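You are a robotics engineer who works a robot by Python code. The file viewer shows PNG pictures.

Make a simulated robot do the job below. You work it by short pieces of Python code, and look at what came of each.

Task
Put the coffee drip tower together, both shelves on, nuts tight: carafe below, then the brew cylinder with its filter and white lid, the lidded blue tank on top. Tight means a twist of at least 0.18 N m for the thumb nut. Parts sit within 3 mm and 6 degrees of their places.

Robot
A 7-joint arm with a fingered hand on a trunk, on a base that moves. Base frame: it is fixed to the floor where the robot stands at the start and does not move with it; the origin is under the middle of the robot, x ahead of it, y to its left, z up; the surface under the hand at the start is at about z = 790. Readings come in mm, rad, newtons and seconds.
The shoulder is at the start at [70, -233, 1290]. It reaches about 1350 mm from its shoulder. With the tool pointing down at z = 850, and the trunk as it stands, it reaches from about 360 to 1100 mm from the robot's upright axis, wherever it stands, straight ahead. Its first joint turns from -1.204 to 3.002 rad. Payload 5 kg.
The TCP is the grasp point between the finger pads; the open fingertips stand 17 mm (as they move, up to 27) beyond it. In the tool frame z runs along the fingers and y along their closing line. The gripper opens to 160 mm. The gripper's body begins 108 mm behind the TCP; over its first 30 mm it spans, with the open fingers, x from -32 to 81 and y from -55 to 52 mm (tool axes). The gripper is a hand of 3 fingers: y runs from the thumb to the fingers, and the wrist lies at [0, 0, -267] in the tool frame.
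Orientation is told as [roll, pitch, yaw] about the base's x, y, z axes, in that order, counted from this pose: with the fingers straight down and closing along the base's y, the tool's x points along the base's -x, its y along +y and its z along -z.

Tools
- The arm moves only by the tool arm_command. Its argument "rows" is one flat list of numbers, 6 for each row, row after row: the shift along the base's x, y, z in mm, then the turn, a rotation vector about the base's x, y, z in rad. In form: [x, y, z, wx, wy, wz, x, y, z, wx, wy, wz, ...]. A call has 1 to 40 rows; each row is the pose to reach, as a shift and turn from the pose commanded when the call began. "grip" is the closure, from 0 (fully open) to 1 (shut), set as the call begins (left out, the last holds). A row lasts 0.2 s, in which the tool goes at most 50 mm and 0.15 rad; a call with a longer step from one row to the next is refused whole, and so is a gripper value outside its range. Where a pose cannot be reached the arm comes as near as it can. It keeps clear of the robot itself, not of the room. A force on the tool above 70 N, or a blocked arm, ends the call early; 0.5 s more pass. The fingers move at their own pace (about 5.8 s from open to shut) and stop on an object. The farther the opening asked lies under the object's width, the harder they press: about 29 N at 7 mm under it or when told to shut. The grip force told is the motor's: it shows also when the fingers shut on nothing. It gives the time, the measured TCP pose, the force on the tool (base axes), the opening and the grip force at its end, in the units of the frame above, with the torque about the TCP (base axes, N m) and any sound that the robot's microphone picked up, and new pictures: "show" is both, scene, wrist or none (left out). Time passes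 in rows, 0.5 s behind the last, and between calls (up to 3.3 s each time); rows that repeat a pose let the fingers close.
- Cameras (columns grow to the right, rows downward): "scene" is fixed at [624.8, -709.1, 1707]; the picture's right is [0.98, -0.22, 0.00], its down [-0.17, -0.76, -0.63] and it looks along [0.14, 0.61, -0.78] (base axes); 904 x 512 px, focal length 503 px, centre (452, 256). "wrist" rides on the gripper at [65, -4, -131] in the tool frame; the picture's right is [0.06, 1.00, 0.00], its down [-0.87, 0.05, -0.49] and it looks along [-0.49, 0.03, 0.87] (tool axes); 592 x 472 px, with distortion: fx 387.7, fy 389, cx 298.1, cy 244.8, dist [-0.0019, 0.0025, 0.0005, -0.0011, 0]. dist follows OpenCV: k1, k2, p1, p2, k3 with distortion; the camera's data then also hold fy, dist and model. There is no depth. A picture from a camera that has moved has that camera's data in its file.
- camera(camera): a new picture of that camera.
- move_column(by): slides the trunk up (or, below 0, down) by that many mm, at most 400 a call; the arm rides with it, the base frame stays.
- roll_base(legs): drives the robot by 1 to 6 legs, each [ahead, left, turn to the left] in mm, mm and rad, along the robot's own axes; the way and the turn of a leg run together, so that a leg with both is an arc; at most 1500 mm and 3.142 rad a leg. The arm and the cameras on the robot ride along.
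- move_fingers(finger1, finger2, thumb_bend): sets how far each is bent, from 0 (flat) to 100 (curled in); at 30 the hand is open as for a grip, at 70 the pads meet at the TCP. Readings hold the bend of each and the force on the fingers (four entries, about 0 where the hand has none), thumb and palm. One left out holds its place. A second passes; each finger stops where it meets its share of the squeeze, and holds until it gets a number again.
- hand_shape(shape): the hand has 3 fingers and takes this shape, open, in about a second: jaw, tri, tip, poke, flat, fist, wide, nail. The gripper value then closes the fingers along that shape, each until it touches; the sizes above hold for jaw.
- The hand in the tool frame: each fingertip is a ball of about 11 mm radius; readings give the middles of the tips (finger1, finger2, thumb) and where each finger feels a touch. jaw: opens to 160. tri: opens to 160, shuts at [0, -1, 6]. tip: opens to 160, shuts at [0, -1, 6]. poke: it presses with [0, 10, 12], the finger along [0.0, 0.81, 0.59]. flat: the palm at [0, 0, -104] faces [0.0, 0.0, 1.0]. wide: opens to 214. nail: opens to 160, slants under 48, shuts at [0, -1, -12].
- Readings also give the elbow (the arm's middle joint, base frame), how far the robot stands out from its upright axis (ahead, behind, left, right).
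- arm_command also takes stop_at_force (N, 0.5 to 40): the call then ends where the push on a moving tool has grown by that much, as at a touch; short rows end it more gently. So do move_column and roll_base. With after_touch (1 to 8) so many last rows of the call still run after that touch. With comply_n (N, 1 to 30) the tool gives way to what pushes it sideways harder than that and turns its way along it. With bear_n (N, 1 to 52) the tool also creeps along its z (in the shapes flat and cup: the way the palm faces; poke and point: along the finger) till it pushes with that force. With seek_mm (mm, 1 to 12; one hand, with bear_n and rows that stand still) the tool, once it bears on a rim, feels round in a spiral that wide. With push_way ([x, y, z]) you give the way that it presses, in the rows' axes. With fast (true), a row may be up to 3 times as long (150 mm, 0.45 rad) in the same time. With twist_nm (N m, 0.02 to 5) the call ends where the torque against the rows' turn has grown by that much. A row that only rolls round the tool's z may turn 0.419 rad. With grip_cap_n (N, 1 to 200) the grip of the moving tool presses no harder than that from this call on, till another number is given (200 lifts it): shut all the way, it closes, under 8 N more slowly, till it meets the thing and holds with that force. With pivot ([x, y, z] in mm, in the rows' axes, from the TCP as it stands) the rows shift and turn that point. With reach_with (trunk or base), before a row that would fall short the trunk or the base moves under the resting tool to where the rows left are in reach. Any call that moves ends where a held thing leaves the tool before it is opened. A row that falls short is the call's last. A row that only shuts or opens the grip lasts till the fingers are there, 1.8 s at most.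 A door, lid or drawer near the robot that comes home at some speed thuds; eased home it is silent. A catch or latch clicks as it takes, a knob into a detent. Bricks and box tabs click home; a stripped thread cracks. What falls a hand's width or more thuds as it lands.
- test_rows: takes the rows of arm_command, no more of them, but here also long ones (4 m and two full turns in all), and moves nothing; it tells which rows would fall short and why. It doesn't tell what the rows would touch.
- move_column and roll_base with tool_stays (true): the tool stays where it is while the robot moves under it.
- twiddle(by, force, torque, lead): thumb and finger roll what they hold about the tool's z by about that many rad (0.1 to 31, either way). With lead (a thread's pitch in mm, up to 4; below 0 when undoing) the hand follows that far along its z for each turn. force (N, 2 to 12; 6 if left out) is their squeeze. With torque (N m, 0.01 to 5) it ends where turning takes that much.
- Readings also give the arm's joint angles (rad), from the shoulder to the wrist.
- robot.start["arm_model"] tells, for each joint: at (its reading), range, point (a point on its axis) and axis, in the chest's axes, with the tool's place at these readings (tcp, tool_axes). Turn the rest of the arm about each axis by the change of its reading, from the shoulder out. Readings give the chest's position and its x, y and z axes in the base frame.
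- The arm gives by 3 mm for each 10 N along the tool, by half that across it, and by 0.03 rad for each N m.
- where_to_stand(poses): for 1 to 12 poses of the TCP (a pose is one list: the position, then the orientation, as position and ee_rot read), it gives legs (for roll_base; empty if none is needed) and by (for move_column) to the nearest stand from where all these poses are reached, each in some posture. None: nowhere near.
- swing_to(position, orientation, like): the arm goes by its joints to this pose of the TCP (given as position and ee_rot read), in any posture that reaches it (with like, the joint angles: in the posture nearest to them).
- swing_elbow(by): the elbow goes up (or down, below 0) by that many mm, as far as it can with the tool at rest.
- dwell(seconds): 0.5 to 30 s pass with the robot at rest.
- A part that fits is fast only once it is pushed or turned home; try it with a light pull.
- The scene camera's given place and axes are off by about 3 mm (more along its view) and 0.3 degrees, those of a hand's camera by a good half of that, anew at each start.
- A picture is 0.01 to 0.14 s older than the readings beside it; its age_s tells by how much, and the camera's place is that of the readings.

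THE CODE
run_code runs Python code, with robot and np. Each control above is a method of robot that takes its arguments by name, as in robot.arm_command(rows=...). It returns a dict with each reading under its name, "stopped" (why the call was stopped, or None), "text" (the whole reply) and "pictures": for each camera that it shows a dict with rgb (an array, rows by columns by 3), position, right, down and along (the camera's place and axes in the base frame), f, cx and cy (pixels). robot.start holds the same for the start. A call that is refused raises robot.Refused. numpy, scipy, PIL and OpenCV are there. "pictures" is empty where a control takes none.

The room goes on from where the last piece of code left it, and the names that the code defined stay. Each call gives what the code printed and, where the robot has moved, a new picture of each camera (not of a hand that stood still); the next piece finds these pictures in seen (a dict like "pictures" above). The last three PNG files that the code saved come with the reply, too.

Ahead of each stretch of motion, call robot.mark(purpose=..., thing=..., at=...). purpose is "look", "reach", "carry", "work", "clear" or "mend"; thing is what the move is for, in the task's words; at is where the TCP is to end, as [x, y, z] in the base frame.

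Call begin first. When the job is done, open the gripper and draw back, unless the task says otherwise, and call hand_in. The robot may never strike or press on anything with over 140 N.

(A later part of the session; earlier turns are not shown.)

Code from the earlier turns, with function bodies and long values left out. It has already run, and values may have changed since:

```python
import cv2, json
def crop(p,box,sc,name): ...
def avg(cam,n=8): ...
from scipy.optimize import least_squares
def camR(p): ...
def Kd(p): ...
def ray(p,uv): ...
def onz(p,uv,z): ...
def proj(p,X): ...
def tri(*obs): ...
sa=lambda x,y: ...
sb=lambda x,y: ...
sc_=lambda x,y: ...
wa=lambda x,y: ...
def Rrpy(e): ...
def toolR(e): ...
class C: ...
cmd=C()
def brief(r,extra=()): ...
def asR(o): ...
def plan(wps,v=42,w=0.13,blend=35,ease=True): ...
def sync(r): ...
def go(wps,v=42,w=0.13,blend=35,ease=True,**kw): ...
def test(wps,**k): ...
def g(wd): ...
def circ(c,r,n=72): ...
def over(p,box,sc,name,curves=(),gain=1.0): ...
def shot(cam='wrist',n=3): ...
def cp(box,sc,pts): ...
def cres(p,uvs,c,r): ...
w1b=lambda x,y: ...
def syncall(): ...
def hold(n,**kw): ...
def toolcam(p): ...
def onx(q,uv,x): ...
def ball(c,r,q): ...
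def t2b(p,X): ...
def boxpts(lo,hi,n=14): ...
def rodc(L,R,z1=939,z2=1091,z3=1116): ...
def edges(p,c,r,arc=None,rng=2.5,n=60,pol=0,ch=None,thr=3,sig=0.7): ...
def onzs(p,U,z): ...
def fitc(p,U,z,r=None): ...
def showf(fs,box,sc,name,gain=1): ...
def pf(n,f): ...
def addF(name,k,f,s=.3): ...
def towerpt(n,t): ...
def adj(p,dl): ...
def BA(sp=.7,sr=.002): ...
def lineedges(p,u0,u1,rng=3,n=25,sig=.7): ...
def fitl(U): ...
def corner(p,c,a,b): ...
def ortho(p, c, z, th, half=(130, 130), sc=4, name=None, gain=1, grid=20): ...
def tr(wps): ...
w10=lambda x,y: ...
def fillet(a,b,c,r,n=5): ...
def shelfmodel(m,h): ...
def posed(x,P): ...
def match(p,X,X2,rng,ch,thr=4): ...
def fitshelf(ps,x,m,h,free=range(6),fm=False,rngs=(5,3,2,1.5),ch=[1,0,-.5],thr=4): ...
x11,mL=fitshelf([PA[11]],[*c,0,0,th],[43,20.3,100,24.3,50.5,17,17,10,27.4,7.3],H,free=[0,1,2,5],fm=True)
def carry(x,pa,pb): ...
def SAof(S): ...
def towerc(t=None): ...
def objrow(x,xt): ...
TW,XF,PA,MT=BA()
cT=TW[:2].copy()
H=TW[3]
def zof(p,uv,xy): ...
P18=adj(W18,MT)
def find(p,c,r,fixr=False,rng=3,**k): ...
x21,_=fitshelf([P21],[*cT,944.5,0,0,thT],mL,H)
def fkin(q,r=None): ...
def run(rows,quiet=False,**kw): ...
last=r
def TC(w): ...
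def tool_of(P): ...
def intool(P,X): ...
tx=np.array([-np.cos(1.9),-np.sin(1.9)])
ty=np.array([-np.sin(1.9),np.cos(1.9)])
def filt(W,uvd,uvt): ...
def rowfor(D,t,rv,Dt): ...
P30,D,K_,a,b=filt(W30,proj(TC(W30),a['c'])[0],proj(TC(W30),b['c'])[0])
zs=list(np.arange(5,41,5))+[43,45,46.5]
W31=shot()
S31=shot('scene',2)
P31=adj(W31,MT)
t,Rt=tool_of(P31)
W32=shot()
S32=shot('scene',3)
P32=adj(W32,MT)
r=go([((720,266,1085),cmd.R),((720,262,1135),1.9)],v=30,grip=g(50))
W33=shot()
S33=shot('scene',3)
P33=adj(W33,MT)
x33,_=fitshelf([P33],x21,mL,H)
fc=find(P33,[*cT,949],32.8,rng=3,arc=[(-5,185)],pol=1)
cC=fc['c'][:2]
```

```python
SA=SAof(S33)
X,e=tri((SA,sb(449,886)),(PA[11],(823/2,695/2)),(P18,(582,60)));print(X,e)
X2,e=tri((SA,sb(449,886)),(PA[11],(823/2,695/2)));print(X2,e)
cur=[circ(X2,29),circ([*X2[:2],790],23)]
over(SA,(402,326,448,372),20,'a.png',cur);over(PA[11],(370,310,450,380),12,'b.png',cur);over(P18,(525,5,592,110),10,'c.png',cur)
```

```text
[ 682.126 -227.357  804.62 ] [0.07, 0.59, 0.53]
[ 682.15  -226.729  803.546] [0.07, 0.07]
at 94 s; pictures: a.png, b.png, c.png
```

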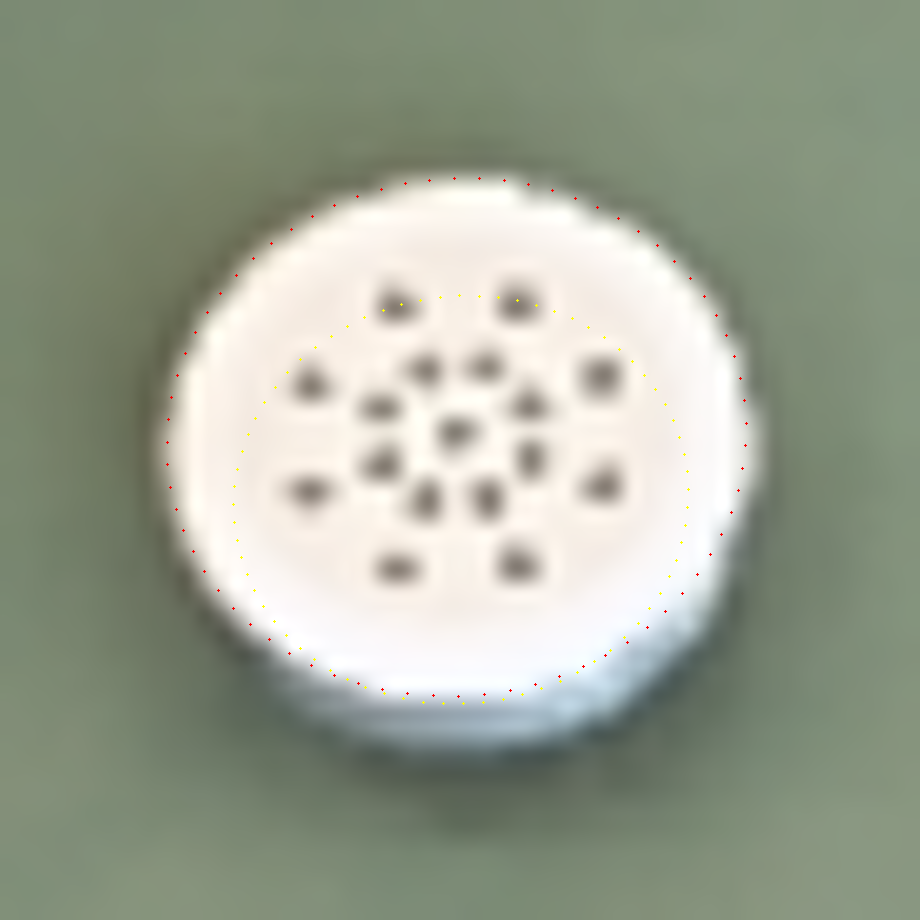

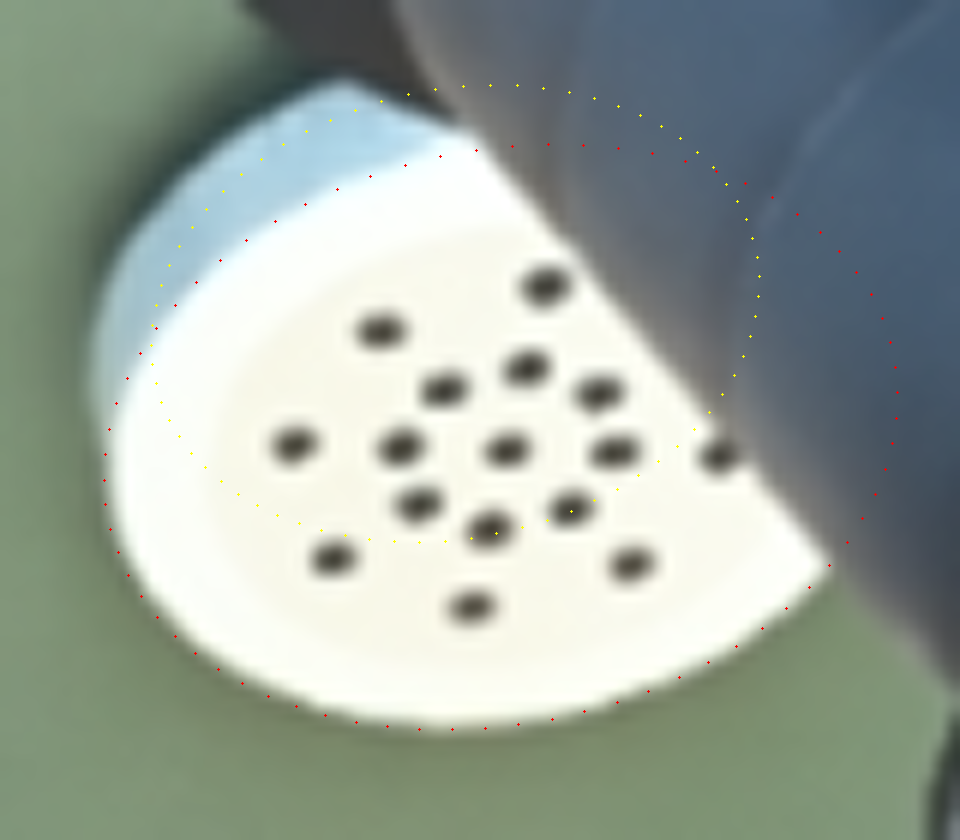

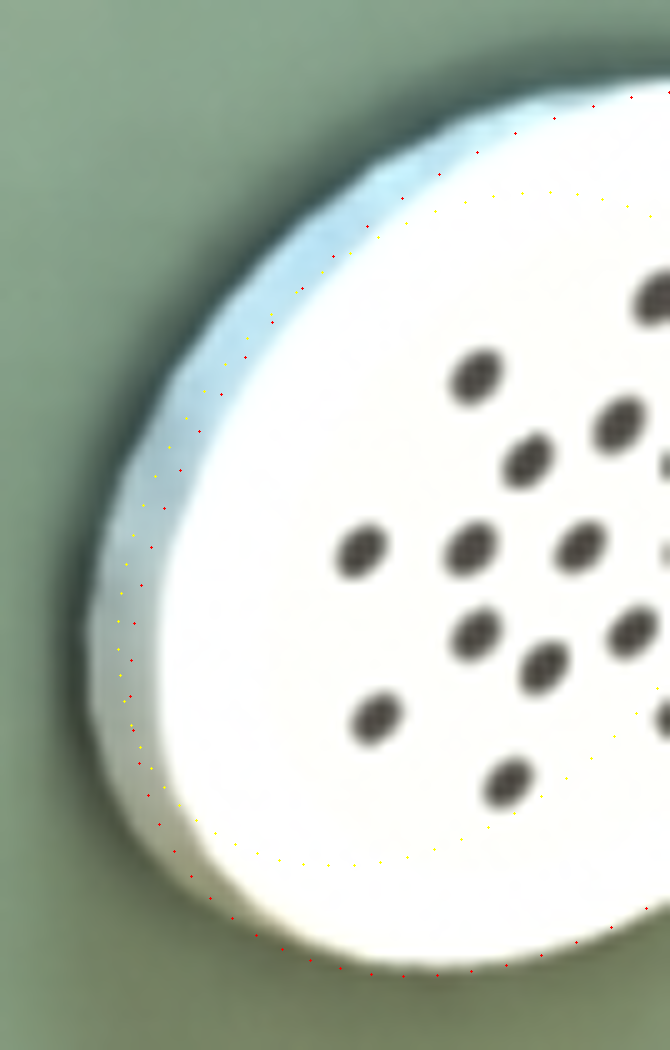

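```python
wl=np.array([682.1,-227.0]);yw=1.9
tgt=wl-1.5*ty
robot.mark(purpose='reach',thing='white lid',at=[float(tgt[0]),float(tgt[1]),808])
syncall()
rows=plan([((690,200,1165),1.9),((*(tgt+[0,40]),1010),1.9),((*tgt,930),1.9),((*tgt,855),1.9)],blend=50,v=44)
print((rows[:5,:3]+cmd.p).round())
r=run(rows,grip=g(72))
W34=shot();P34=adj(W34,MT)
fl=find(P34,[*wl,804.5],29,rng=4,arc=[(170,370)],pol=-1);pf('lid',fl)
over(P34,(190,60,420,290),5,'a.png',[circ(fl['c'],fl['r']),circ([*fl['c'][:2],790],fl['r'])])
```

```text
[[ 714.  247. 1140.]
 [ 700.  219. 1154.]
 [ 691.  178. 1154.]
 [ 689.  138. 1140.]
 [ 688.   99. 1125.]]
{'time': 97.4, 'position': [685.3, -226.4, 854.3], 'ee_rot': [0.001, -0.004, 1.898], 'ft_force': [-0.6, -0.3, 0.1], 'wrist_torque': [0.01, -0.01, 0.01], 'grip_width': 70.9, 'finger_force': 0.0, 'stopped': None}
   cmd [ 683.519 -226.515  855.   ] [0.0, 0.0, 1.9]
lid [ 682.871 -226.211  804.5  ] 28.8 0.04 34
at 97 s; pictures: scene, wrist, a.png
```

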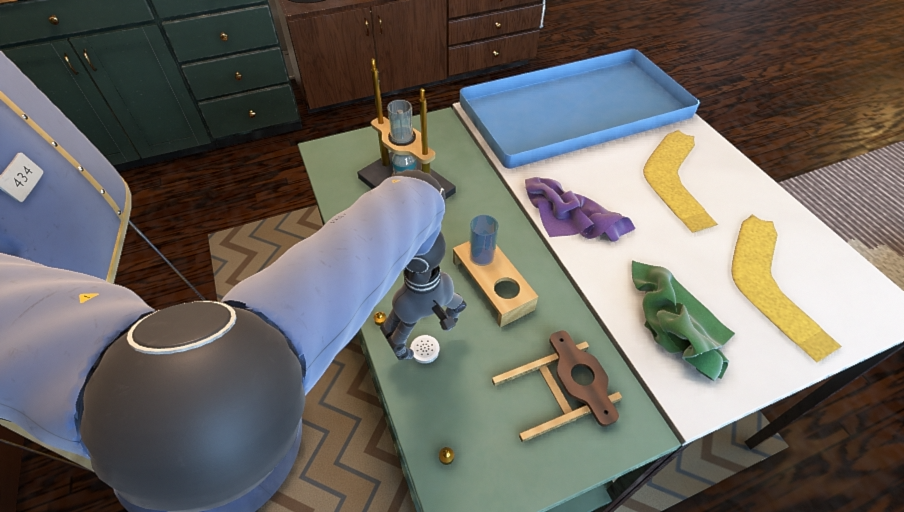

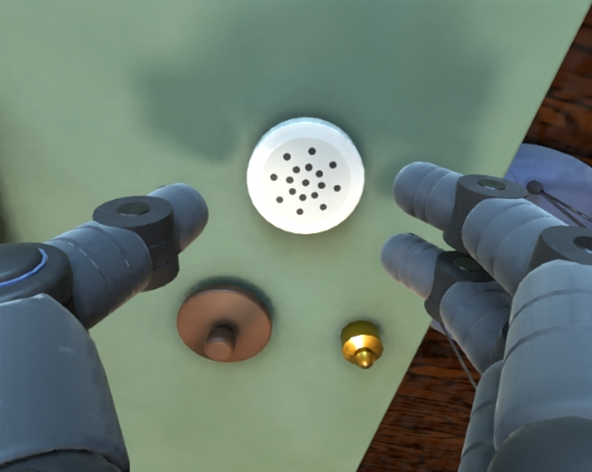

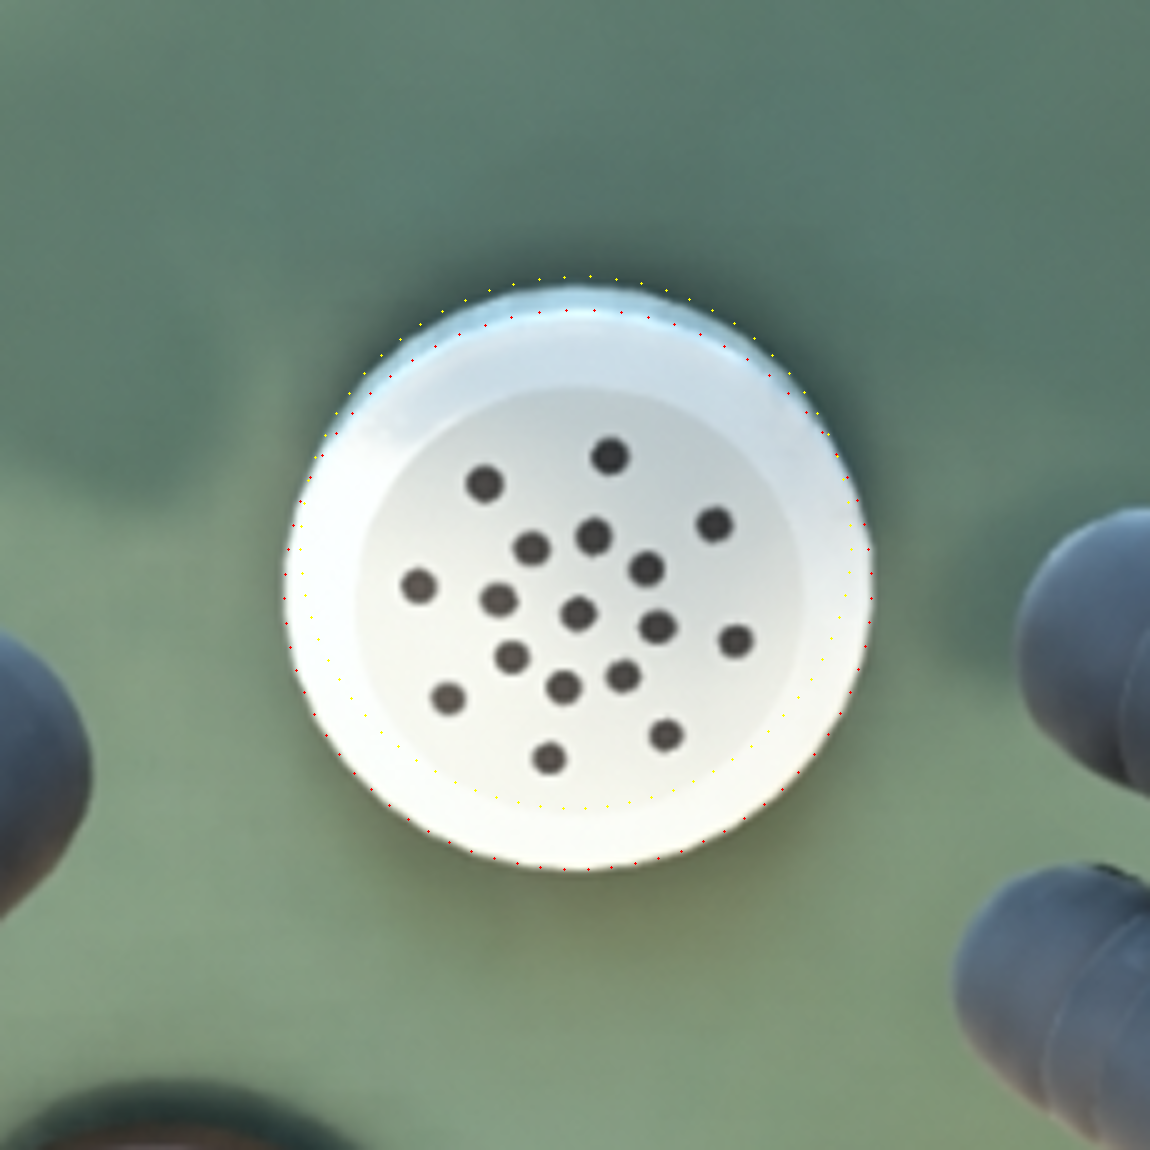

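```python
X,e=tri((SA,(402+456/20,326+433/20)),(PA[11],(370+507/12,310+450/12)),(P18,(525+58.1,5+54.7)),(P34,(190+578/5,60+613/5)));print(X,e)
t,Rt=tool_of(P34);lt=intool(P34,fl['c']);print(lt)
d=np.r_[fl['c'][:2]-1.7*ty-t[:2],0];print(d)
syncall()
zs=[5,10,15,20,25,30,35,39,42,44,45.5,47,48.5,50]
r=run([[*(d[:2]*min(1,z/15)),-z,0,0.003*0,0] for z in zs],stop_at_force=2.5)
print(r['fingertips'],r.get('touch'),r['finger forces'])
W35=shot();P35=adj(W35,MT)
fl=find(P35,[*wl,804.5],29,rng=4,arc=[(170,370)],pol=-1);pf('lid',fl);print(intool(P35,fl['c']))
over(P35,(150,90,460,320),4,'a.png',[circ(fl['c'],fl['r']),circ([*fl['c'][:2],790],fl['r'])])
```

```text
[ 682.205 -227.395  805.361] [0.38, 0.73, 0.8, 1.31]
[-0.241  3.453 50.858]
[-1.884 -0.13   0.   ]
{'time': 100.8, 'position': [682.4, -227.2, 808.9], 'ee_rot': [-0.001, -0.004, 1.898], 'ft_force': [0.5, 0.1, -0.2], 'wrist_torque': [0.0, -0.02, 0.02], 'grip_width': 71.1, 'finger_force': 0.0, 'stopped': "stopped in row 14: the force on the tool changed by as much as was asked; the commanded pose now lies on the row's line, as far along as the tool got"}
   cmd [ 682.4 -227.2  808.9] [0.001, -0.004, 1.898]
[[15.2, 46.7, 5.8], [-14.7, 46.6, 6.1], [0.5, -47.3, 4.1]] None [0.1, 0.0, 0.0, 0.1, 0.0, 0.0]
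lid [ 681.202 -227.413  804.5  ] 28.6 0.04 35
[0.59  1.087 4.461]
at 101 s; pictures: scene, wrist, a.png
```

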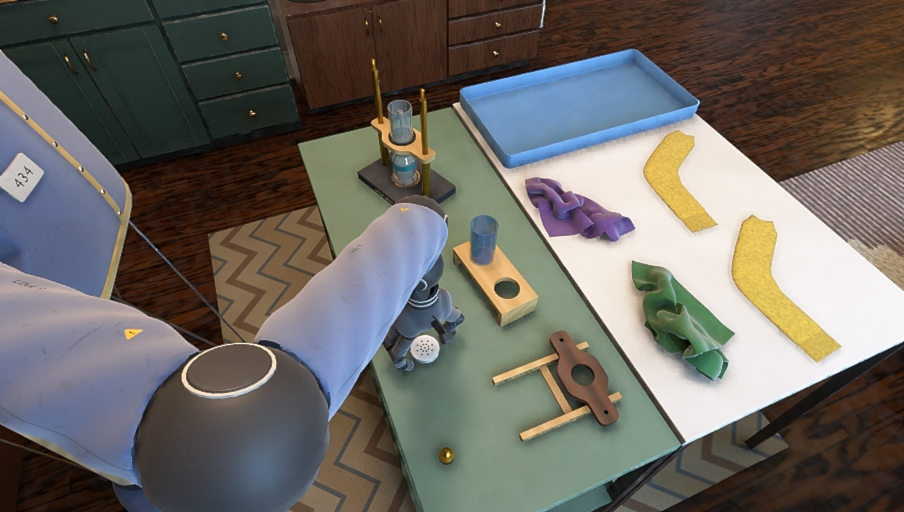

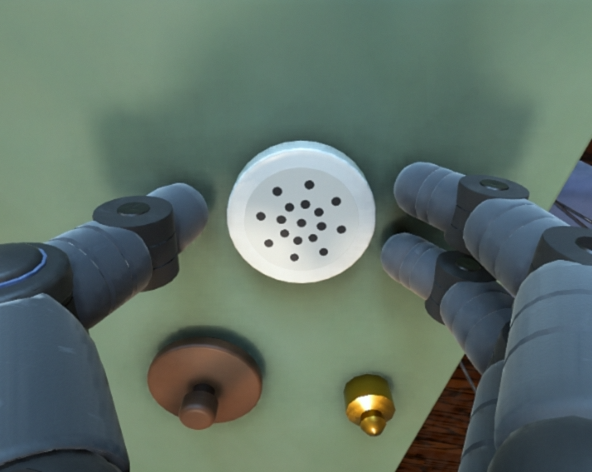

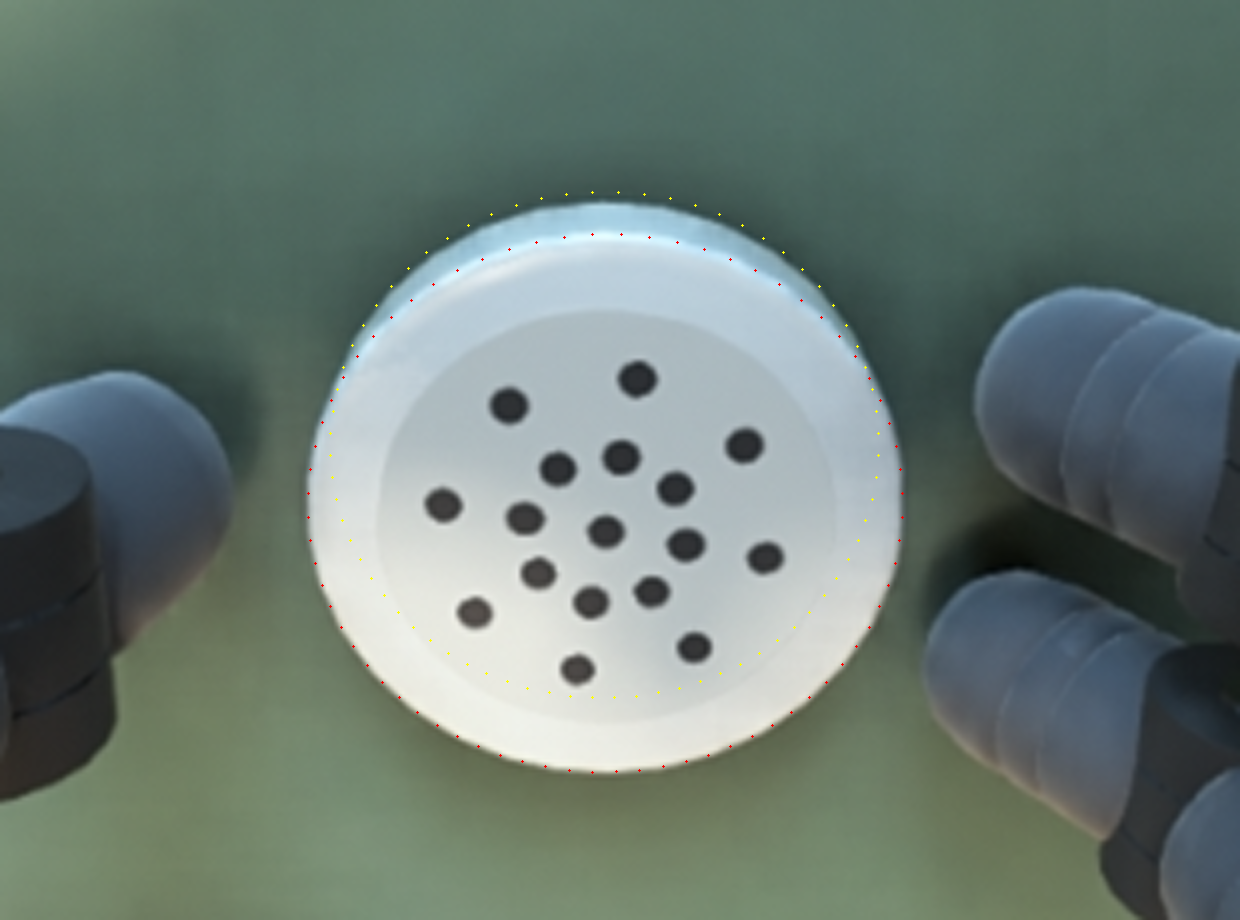

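```python
syncall()
r=run([[0,0,-1.3,0,0,0]]*6,grip=g(40),grip_cap_n=12)
print(r['fingertips'],r.get('touch'),r['finger forces'])
W36=shot();P36=adj(W36,MT)
fl=find(P36,[*wl,804.5],29,rng=4,arc=[(200,330),(50,130)],pol=-1);pf('lid',fl);print(intool(P36,fl['c']))
over(P36,(150,90,460,320),4,'a.png',[circ(fl['c'],fl['r'])])
```

```text
{'time': 102.1, 'position': [682.5, -226.4, 807.6], 'ee_rot': [0.002, -0.005, 1.898], 'ft_force': [-0.8, 0.0, 1.6], 'wrist_torque': [0.0, 0.11, -0.01], 'grip_width': 50.7, 'finger_force': 12.4, 'stopped': None}
   cmd [ 682.4 -227.2  807.6] [-0.001, -0.004, 1.898]
  !! mean force: [-0.54, -0.18, 2.52]
[[14.5, 37.2, 6.2], [-14.3, 37.2, 6.3], [-0.1, -34.9, 4.7]] [[13.4, 29.9, 6.2], [-11.9, 30.8, 8.4], [0.1, -26.3, 4.2]] [5.6, 7.1, 0.1, 0.1, 10.3, 0.1]
lid [ 679.929 -228.829  804.5  ] 28.59 0.04 34
[1.127 2.57  3.104]
at 102 s; pictures: scene, wrist, a.png
```

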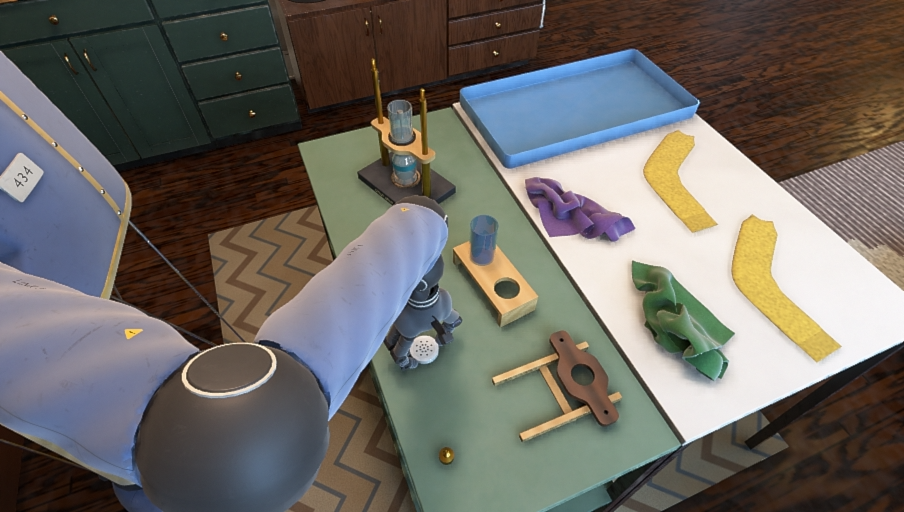

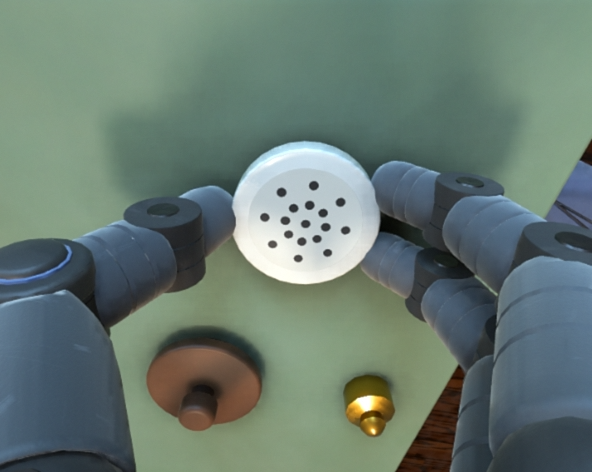

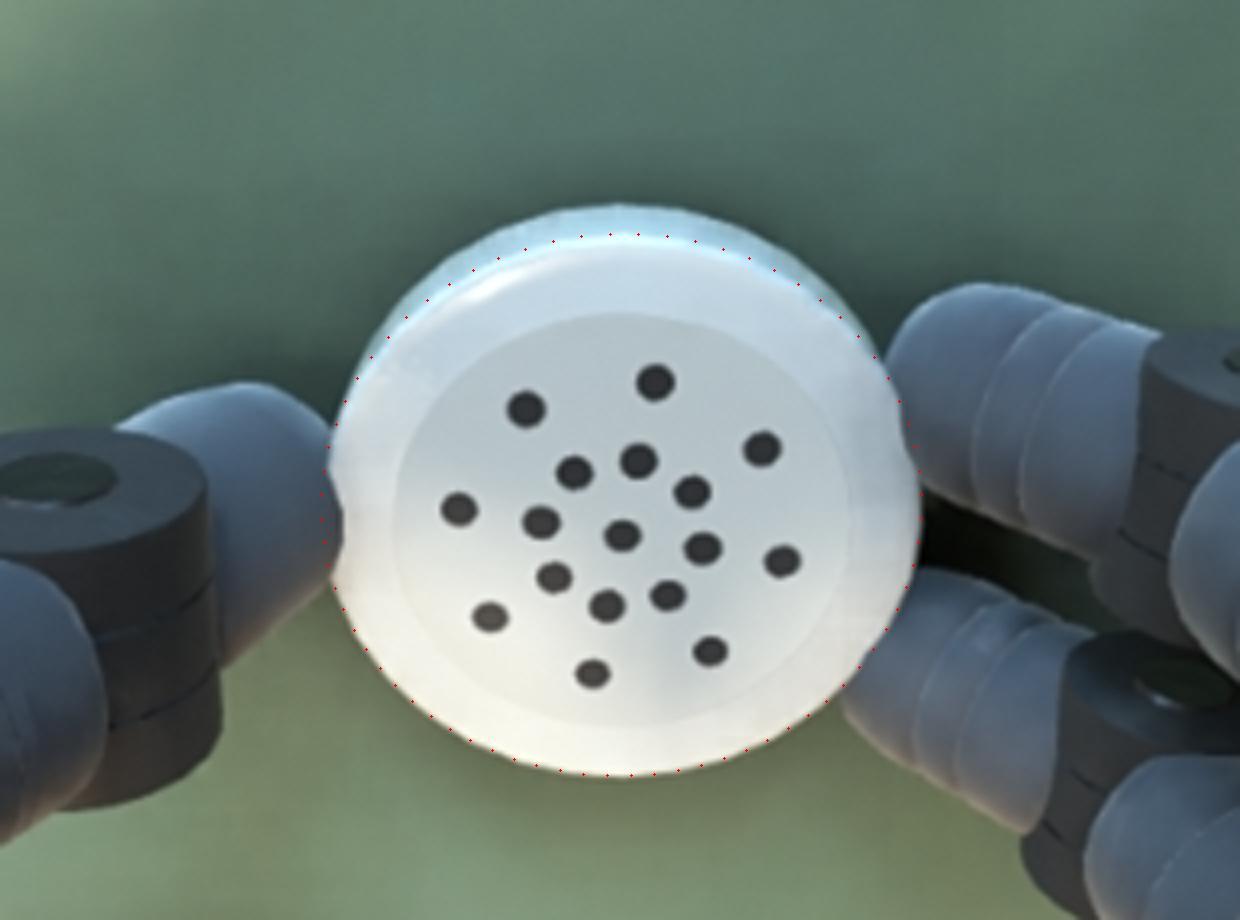

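```python
tgt=cT-2.5*ty-1.0*tx
robot.mark(purpose='carry',thing='white lid',at=[float(tgt[0]),float(tgt[1]),1045])
syncall()
p0=cmd.p.copy()
pre=np.array([[0,0,z,0,0,0] for z in (6,18)],float)
cmd.p=p0+[0,0,18]
rows=plan([((*p0[:2],900),1.9),((675,130,1160),1.9),((*tgt,1160),1.9),((*tgt,1068),1.9)],blend=50)+[0,0,18,0,0,0]
cmd.p=p0; rows=np.vstack([pre,rows]);print((rows[-9:,:3]+p0).round())
r=run(rows)
print(r['fingertips'],r.get('touch'),r['finger forces'])
W37=shot();S37=shot('scene',3);P37=adj(W37,MT)
over(P37,(190,40,430,310),4,'a.png',[circ([*cT,1031],26.7),circ([*cT,949],32.8)])
crop(S37,(365,60,440,175),9,'b.png')
```

```text
[[ 676.   63. 1111.]
 [ 676.   97. 1136.]
 [ 680.  135. 1154.]
 [ 692.  174. 1160.]
 [ 706.  213. 1160.]
 [ 720.  250. 1148.]
 [ 724.  262. 1110.]
 [ 724.  262. 1082.]
 [ 724.  262. 1068.]]
{'time': 106.7, 'position': [723.6, 263.3, 1068.3], 'ee_rot': [0.0, 0.004, 1.9], 'ft_force': [-0.4, 0.0, 0.1], 'wrist_torque': [-0.01, -0.01, 0.0], 'grip_width': 50.7, 'finger_force': 12.1, 'stopped': None}
   cmd [ 724.403  261.769 1068.   ] [0.0, 0.0, 1.9]
[[14.9, 36.2, 6.3], [-14.3, 36.0, 6.1], [0.2, -36.1, 3.6]] [[11.9, 27.7, 5.1], [-12.0, 28.7, 5.7], [0.3, -26.6, 4.2]] [5.0, 5.6, 0.1, 0.1, 10.8, 0.1]
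at 107 s; pictures: scene, wrist, a.png, b.png
```

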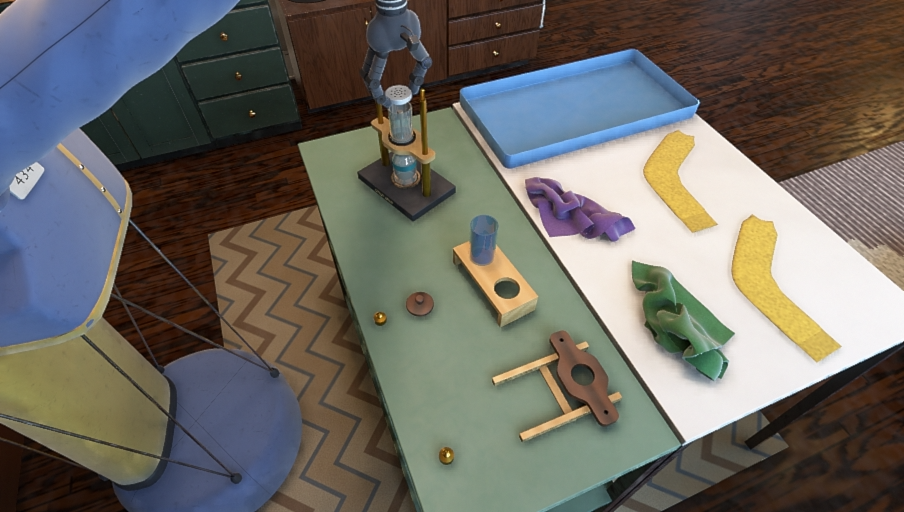

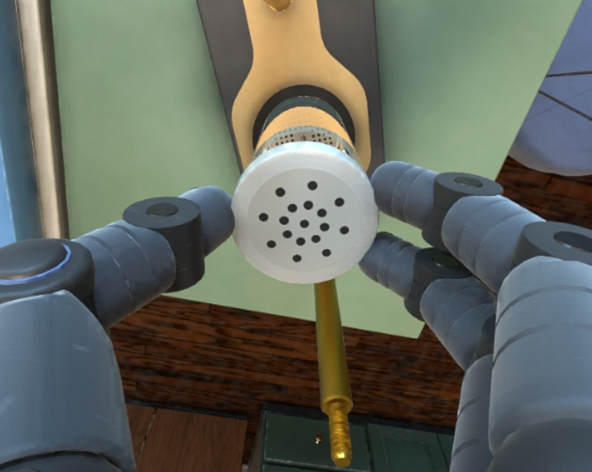

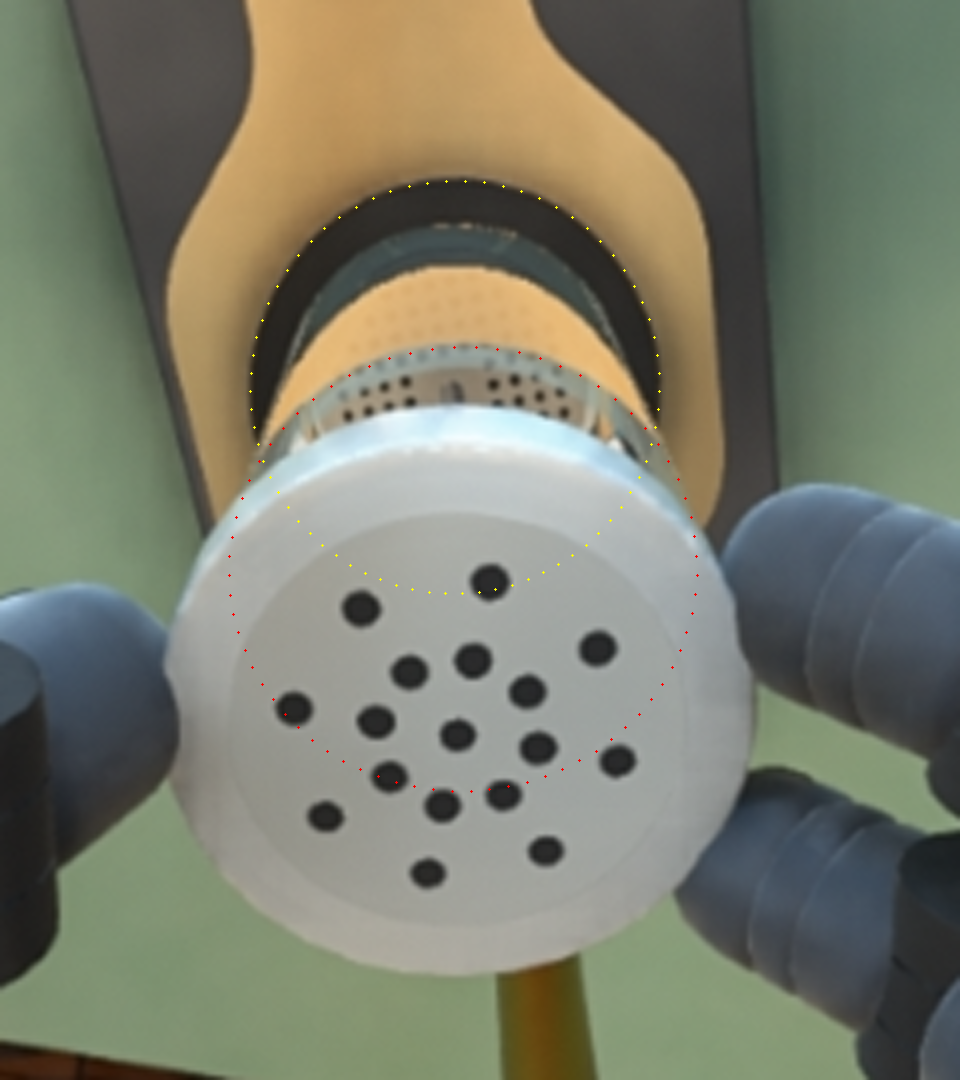

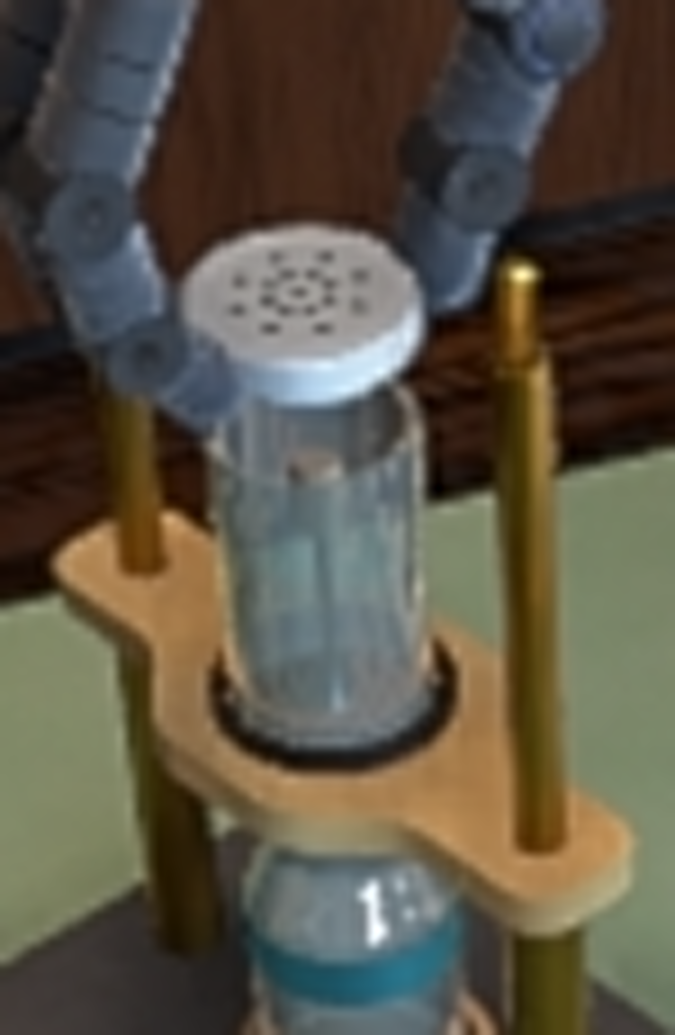

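```python
from scipy.ndimage import label,center_of_mass
def dots(W,c,R):
    im=W['f32'].mean(2);Y,X=np.mgrid[:im.shape[0],:im.shape[1]];m=np.hypot(X-c[0],Y-c[1])<R
    bg=cv2.medianBlur(im.astype(np.uint8),21).astype(float);dk=np.clip(1-im/np.maximum(bg,1),0,1)*m
    L,n=label(dk>.2);U=np.array([center_of_mass(dk,L,i+1)[::-1] for i in range(n) if (L==i+1).sum()>12])+.5
    return U
def lidpose(P,U,z):
    X=onzs(P,U,z);c=X.mean(0);rr=np.sort(np.linalg.norm(X-c,axis=1));return c,rr[1:9].mean(),rr[9:].mean(),len(U)
U34=dots(W34,(305.6,182),42);U35=dots(W35,(301.5,222),50);U37=dots(W37,(304.5,223),50)
print(lidpose(P34,U34,805),lidpose(P35,U35,805))
M=onzs(P35,U35,805);M-=M.mean(0)
idx=[np.linalg.norm((U37-U37.mean(0))-(u-U35.mean(0)),axis=1).argmin() for u in U35]
s=least_squares(lambda x:(proj(P37,posed(x,M))-U37[idx]).ravel(),[722,260,1065,0,0,0]);print(s.x,np.abs(s.fun).max());xl=s.x
print(tri((SAof(S37),(365+299/9,60+291/9)),(P37,proj(P37,xl[:3])[0])))
fc=find(P37,[*cT,949],32.8,rng=3,arc=[(-5,185)],pol=1);pf('collar',fc)
fr=find(P37,[*cT,1031],26.7,rng=3,arc=[(45,135)],pol=1,ch=[1,0,-1],fixr=True);pf('rim',fr)
print(intool(P37,xl[:3]))
```

```text
(array([ 682.765, -226.096,  805.   ]), np.float64(7.966878788825215), np.float64(15.82894096782769), 17) (array([ 681.133, -227.319,  805.   ]), np.float64(7.93838040884051), np.float64(15.762183222688142), 17)
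[ 722.504  262.367 1065.198   -0.003   -0.011   -0.003] 0.11191637285173783
(array([ 722.108,  262.441, 1065.5  ]), [0.47, 0.47])
collar [722.577 259.739 949.   ] 32.79 0.08 31
rim [ 722.606  259.719 1031.   ] 26.7 0.0 14
[0.594 2.24  3.15 ]
at 107 s; pictures: none, as the robot has not moved
```

```python
syncall()
zs=[3,7,11,14.5,17,19,20.5,22,23.5,25,26.5,28,29.5,31,32.5]
r=run([[.2,-2.7*min(1,z/7),-z,0,0,0] for z in zs],stop_at_force=4)
print(r['fingertips'],r.get('touch'),r['finger forces'])
W38=shot();S38=shot('scene',3);P38=adj(W38,MT)
U=dots(W38,(304.5,223),50);idx=[np.linalg.norm((U-U.mean(0))-(u-U35.mean(0)),axis=1).argmin() for u in U35]
s=least_squares(lambda x:(proj(P38,posed(x,M))-U[idx]).ravel(),[722,260,1045,0,0,0]);print(s.x,np.abs(s.fun).max());xl=s.x
fc=find(P38,[*cT,949],32.8,rng=3,arc=[(-5,185)],pol=1);pf('collar',fc)
crop(S38,(365,70,440,175),9,'b.png')
```

```text
{'time': 109.8, 'position': [725.0, 259.4, 1042.6], 'ee_rot': [0.002, 0.003, 1.9], 'ft_force': [0.3, 0.0, 2.4], 'wrist_torque': [0.0, 0.02, -0.02], 'grip_width': 50.8, 'finger_force': 11.9, 'stopped': "stopped in row 13: the force on the tool changed by as much as was asked; the commanded pose now lies on the row's line, as far along as the tool got"}
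   cmd [ 725.   259.4 1042.6] [0.0, 0.004, 1.9]
[[14.9, 36.2, 6.3], [-14.3, 36.0, 6.1], [0.2, -36.1, 3.6]] [[12.1, 28.6, 5.6], [-11.8, 27.7, 6.6], [-0.1, -27.2, 3.8]] [5.3, 5.7, 0.0, 0.1, 11.2, 0.0]
[ 724.52   258.974 1039.658    0.004   -0.002   -0.001] 0.13034696403457247
collar [724.255 258.978 949.   ] 32.67 0.08 31
at 110 s; pictures: scene, wrist, b.png
```

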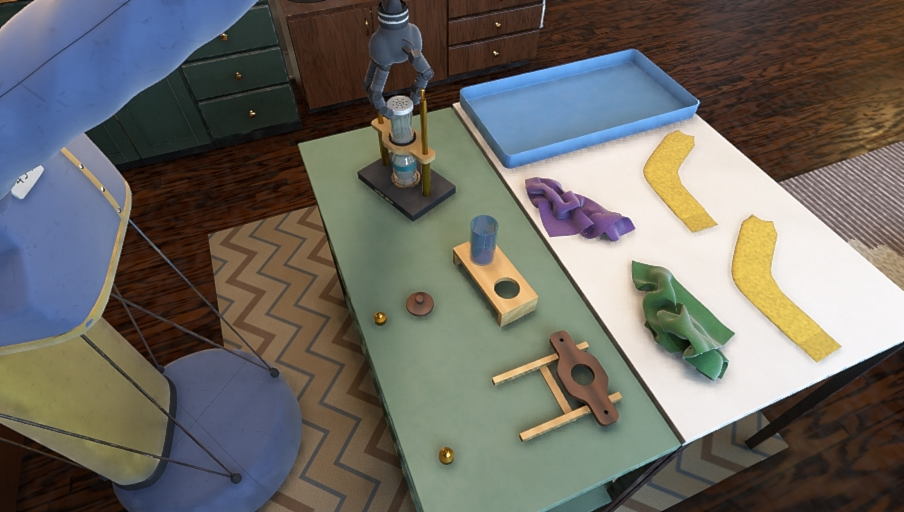

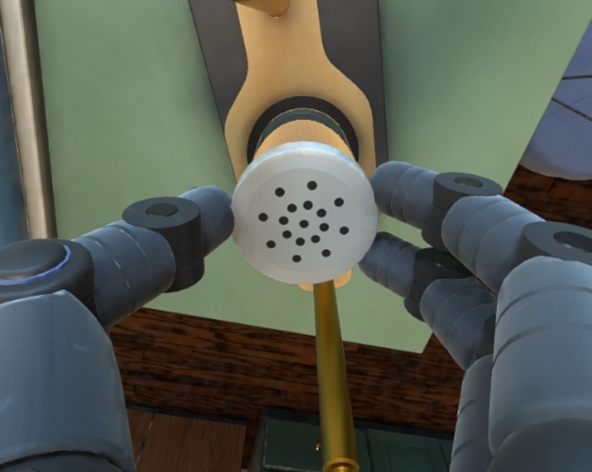

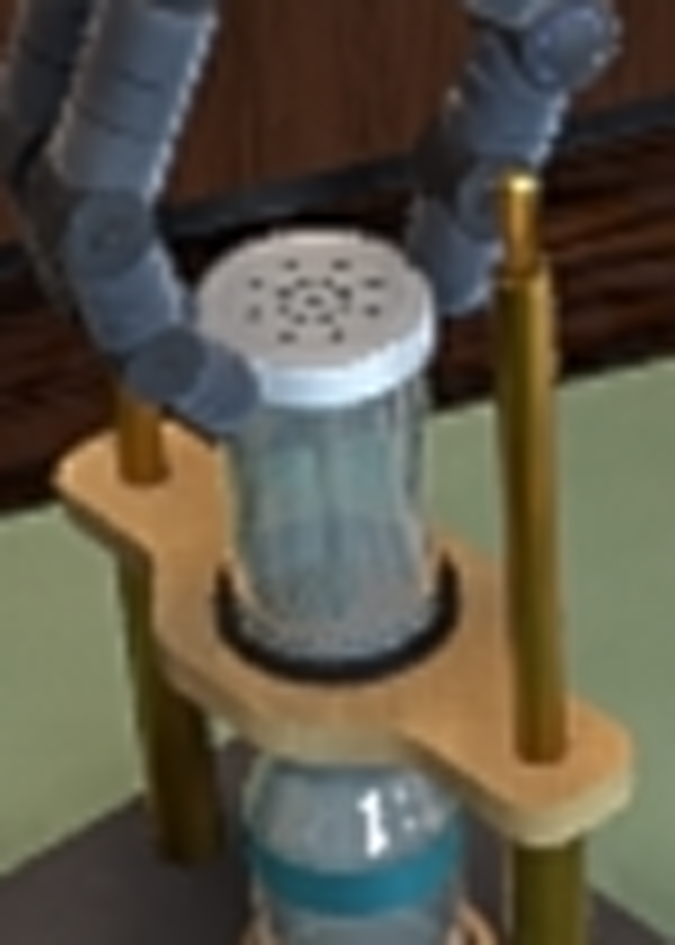

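```python
robot.mark(purpose='clear',thing='white lid',at=[724,260,1150])
r=hold(1,grip=g(68))
W39=shot();P39=adj(W39,MT)
U=dots(W39,(304.5,223),50);idx=[np.linalg.norm((U-U.mean(0))-(u-U35.mean(0)),axis=1).argmin() for u in U35]
s=least_squares(lambda x:(proj(P39,posed(x,M))-U[idx]).ravel(),[722,260,1045,0,0,0]);print('lid',s.x,np.abs(s.fun).max())
fc=find(P39,[*cT,949],32.8,rng=3,arc=[(-5,185)],pol=1);pf('collar',fc);print(r.get('touch'))
dk=np.array([965.8,-353.2]);ty1=np.array([-np.sin(1.743),np.cos(1.743)]);tgt=dk-0.5*ty1
robot.mark(purpose='reach',thing='upper shelf',at=[float(tgt[0]),float(tgt[1]),815])
syncall()
rows=plan([((724,260,1185),1.9),((*(tgt+[-20,50]),1040),1.76),((*tgt,970),1.743),((*tgt,915),1.743)],blend=55,v=44)
print((rows[:8,:3]+cmd.p).round())
r=run(rows,grip=g(102))
W40=shot();S40=shot('scene',3);P40=adj(W40,MT)
mD=mL.copy();mD[8]=22.6;mD[9]=4.4
chD=[1,-1,0]
x40,mD_=fitshelf([P40],[*dk,816,0,0,.173],mD,H,free=[0,1,5],fm=True,ch=chD,thr=2);print(mD_);mD[8:]=mD_[8:]
x40,_=fitshelf([P40],x40,mD,H,free=[0,1,2,5],ch=chD,thr=2)
over(P40,(170,0,430,300),4,'a.png',[posed(x40,shelfmodel(mD,H)[0])])
crop(S40,(350,50,460,220),6,'b.png')
```

```text
{'time': 111.0, 'position': [724.9, 259.5, 1042.3], 'ee_rot': [0.0, 0.004, 1.9], 'ft_force': [0.4, -0.6, 0.1], 'wrist_torque': [-0.03, 0.03, -0.02], 'grip_width': 67.4, 'finger_force': 0.1, 'stopped': None}
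   cmd [ 725.   259.4 1042.6] [0.0, 0.004, 1.9]
  !! mean force: [0.1, -0.23, 0.43]
lid [ 724.71   258.948 1039.888    0.003   -0.001   -0.001] 0.13303842365274932
collar [724.251 258.932 949.   ] 32.66 0.08 31
None
[[ 725.  260. 1060.]
 [ 725.  260. 1094.]
 [ 724.  260. 1138.]
 [ 732.  240. 1172.]
 [ 748.  200. 1170.]
 [ 763.  161. 1160.]
 [ 779.  122. 1149.]
 [ 794.   83. 1139.]]
{'time': 115.8, 'position': [965.9, -352.3, 916.1], 'ee_rot': [-0.004, -0.006, 1.744], 'ft_force': [-0.6, -0.8, 0.1], 'wrist_torque': [-0.03, 0.04, 0.01], 'grip_width': 97.7, 'finger_force': 0.0, 'stopped': None}
   cmd [ 966.293 -353.114  915.   ] [0.0, 0.0, 1.743]
n 195 med 0.098 pose [ 965.335 -352.786  816.   ] [0.0, 0.0, 0.1751]
[43.037 20.043 99.967 25.087 50.293 27.451 21.26  12.451 22.638  4.219]
n 195 med 0.101 pose [ 965.332 -352.751  815.876] [0.0, 0.0, 0.1751]
at 116 s; pictures: scene, wrist, a.png, b.png
```

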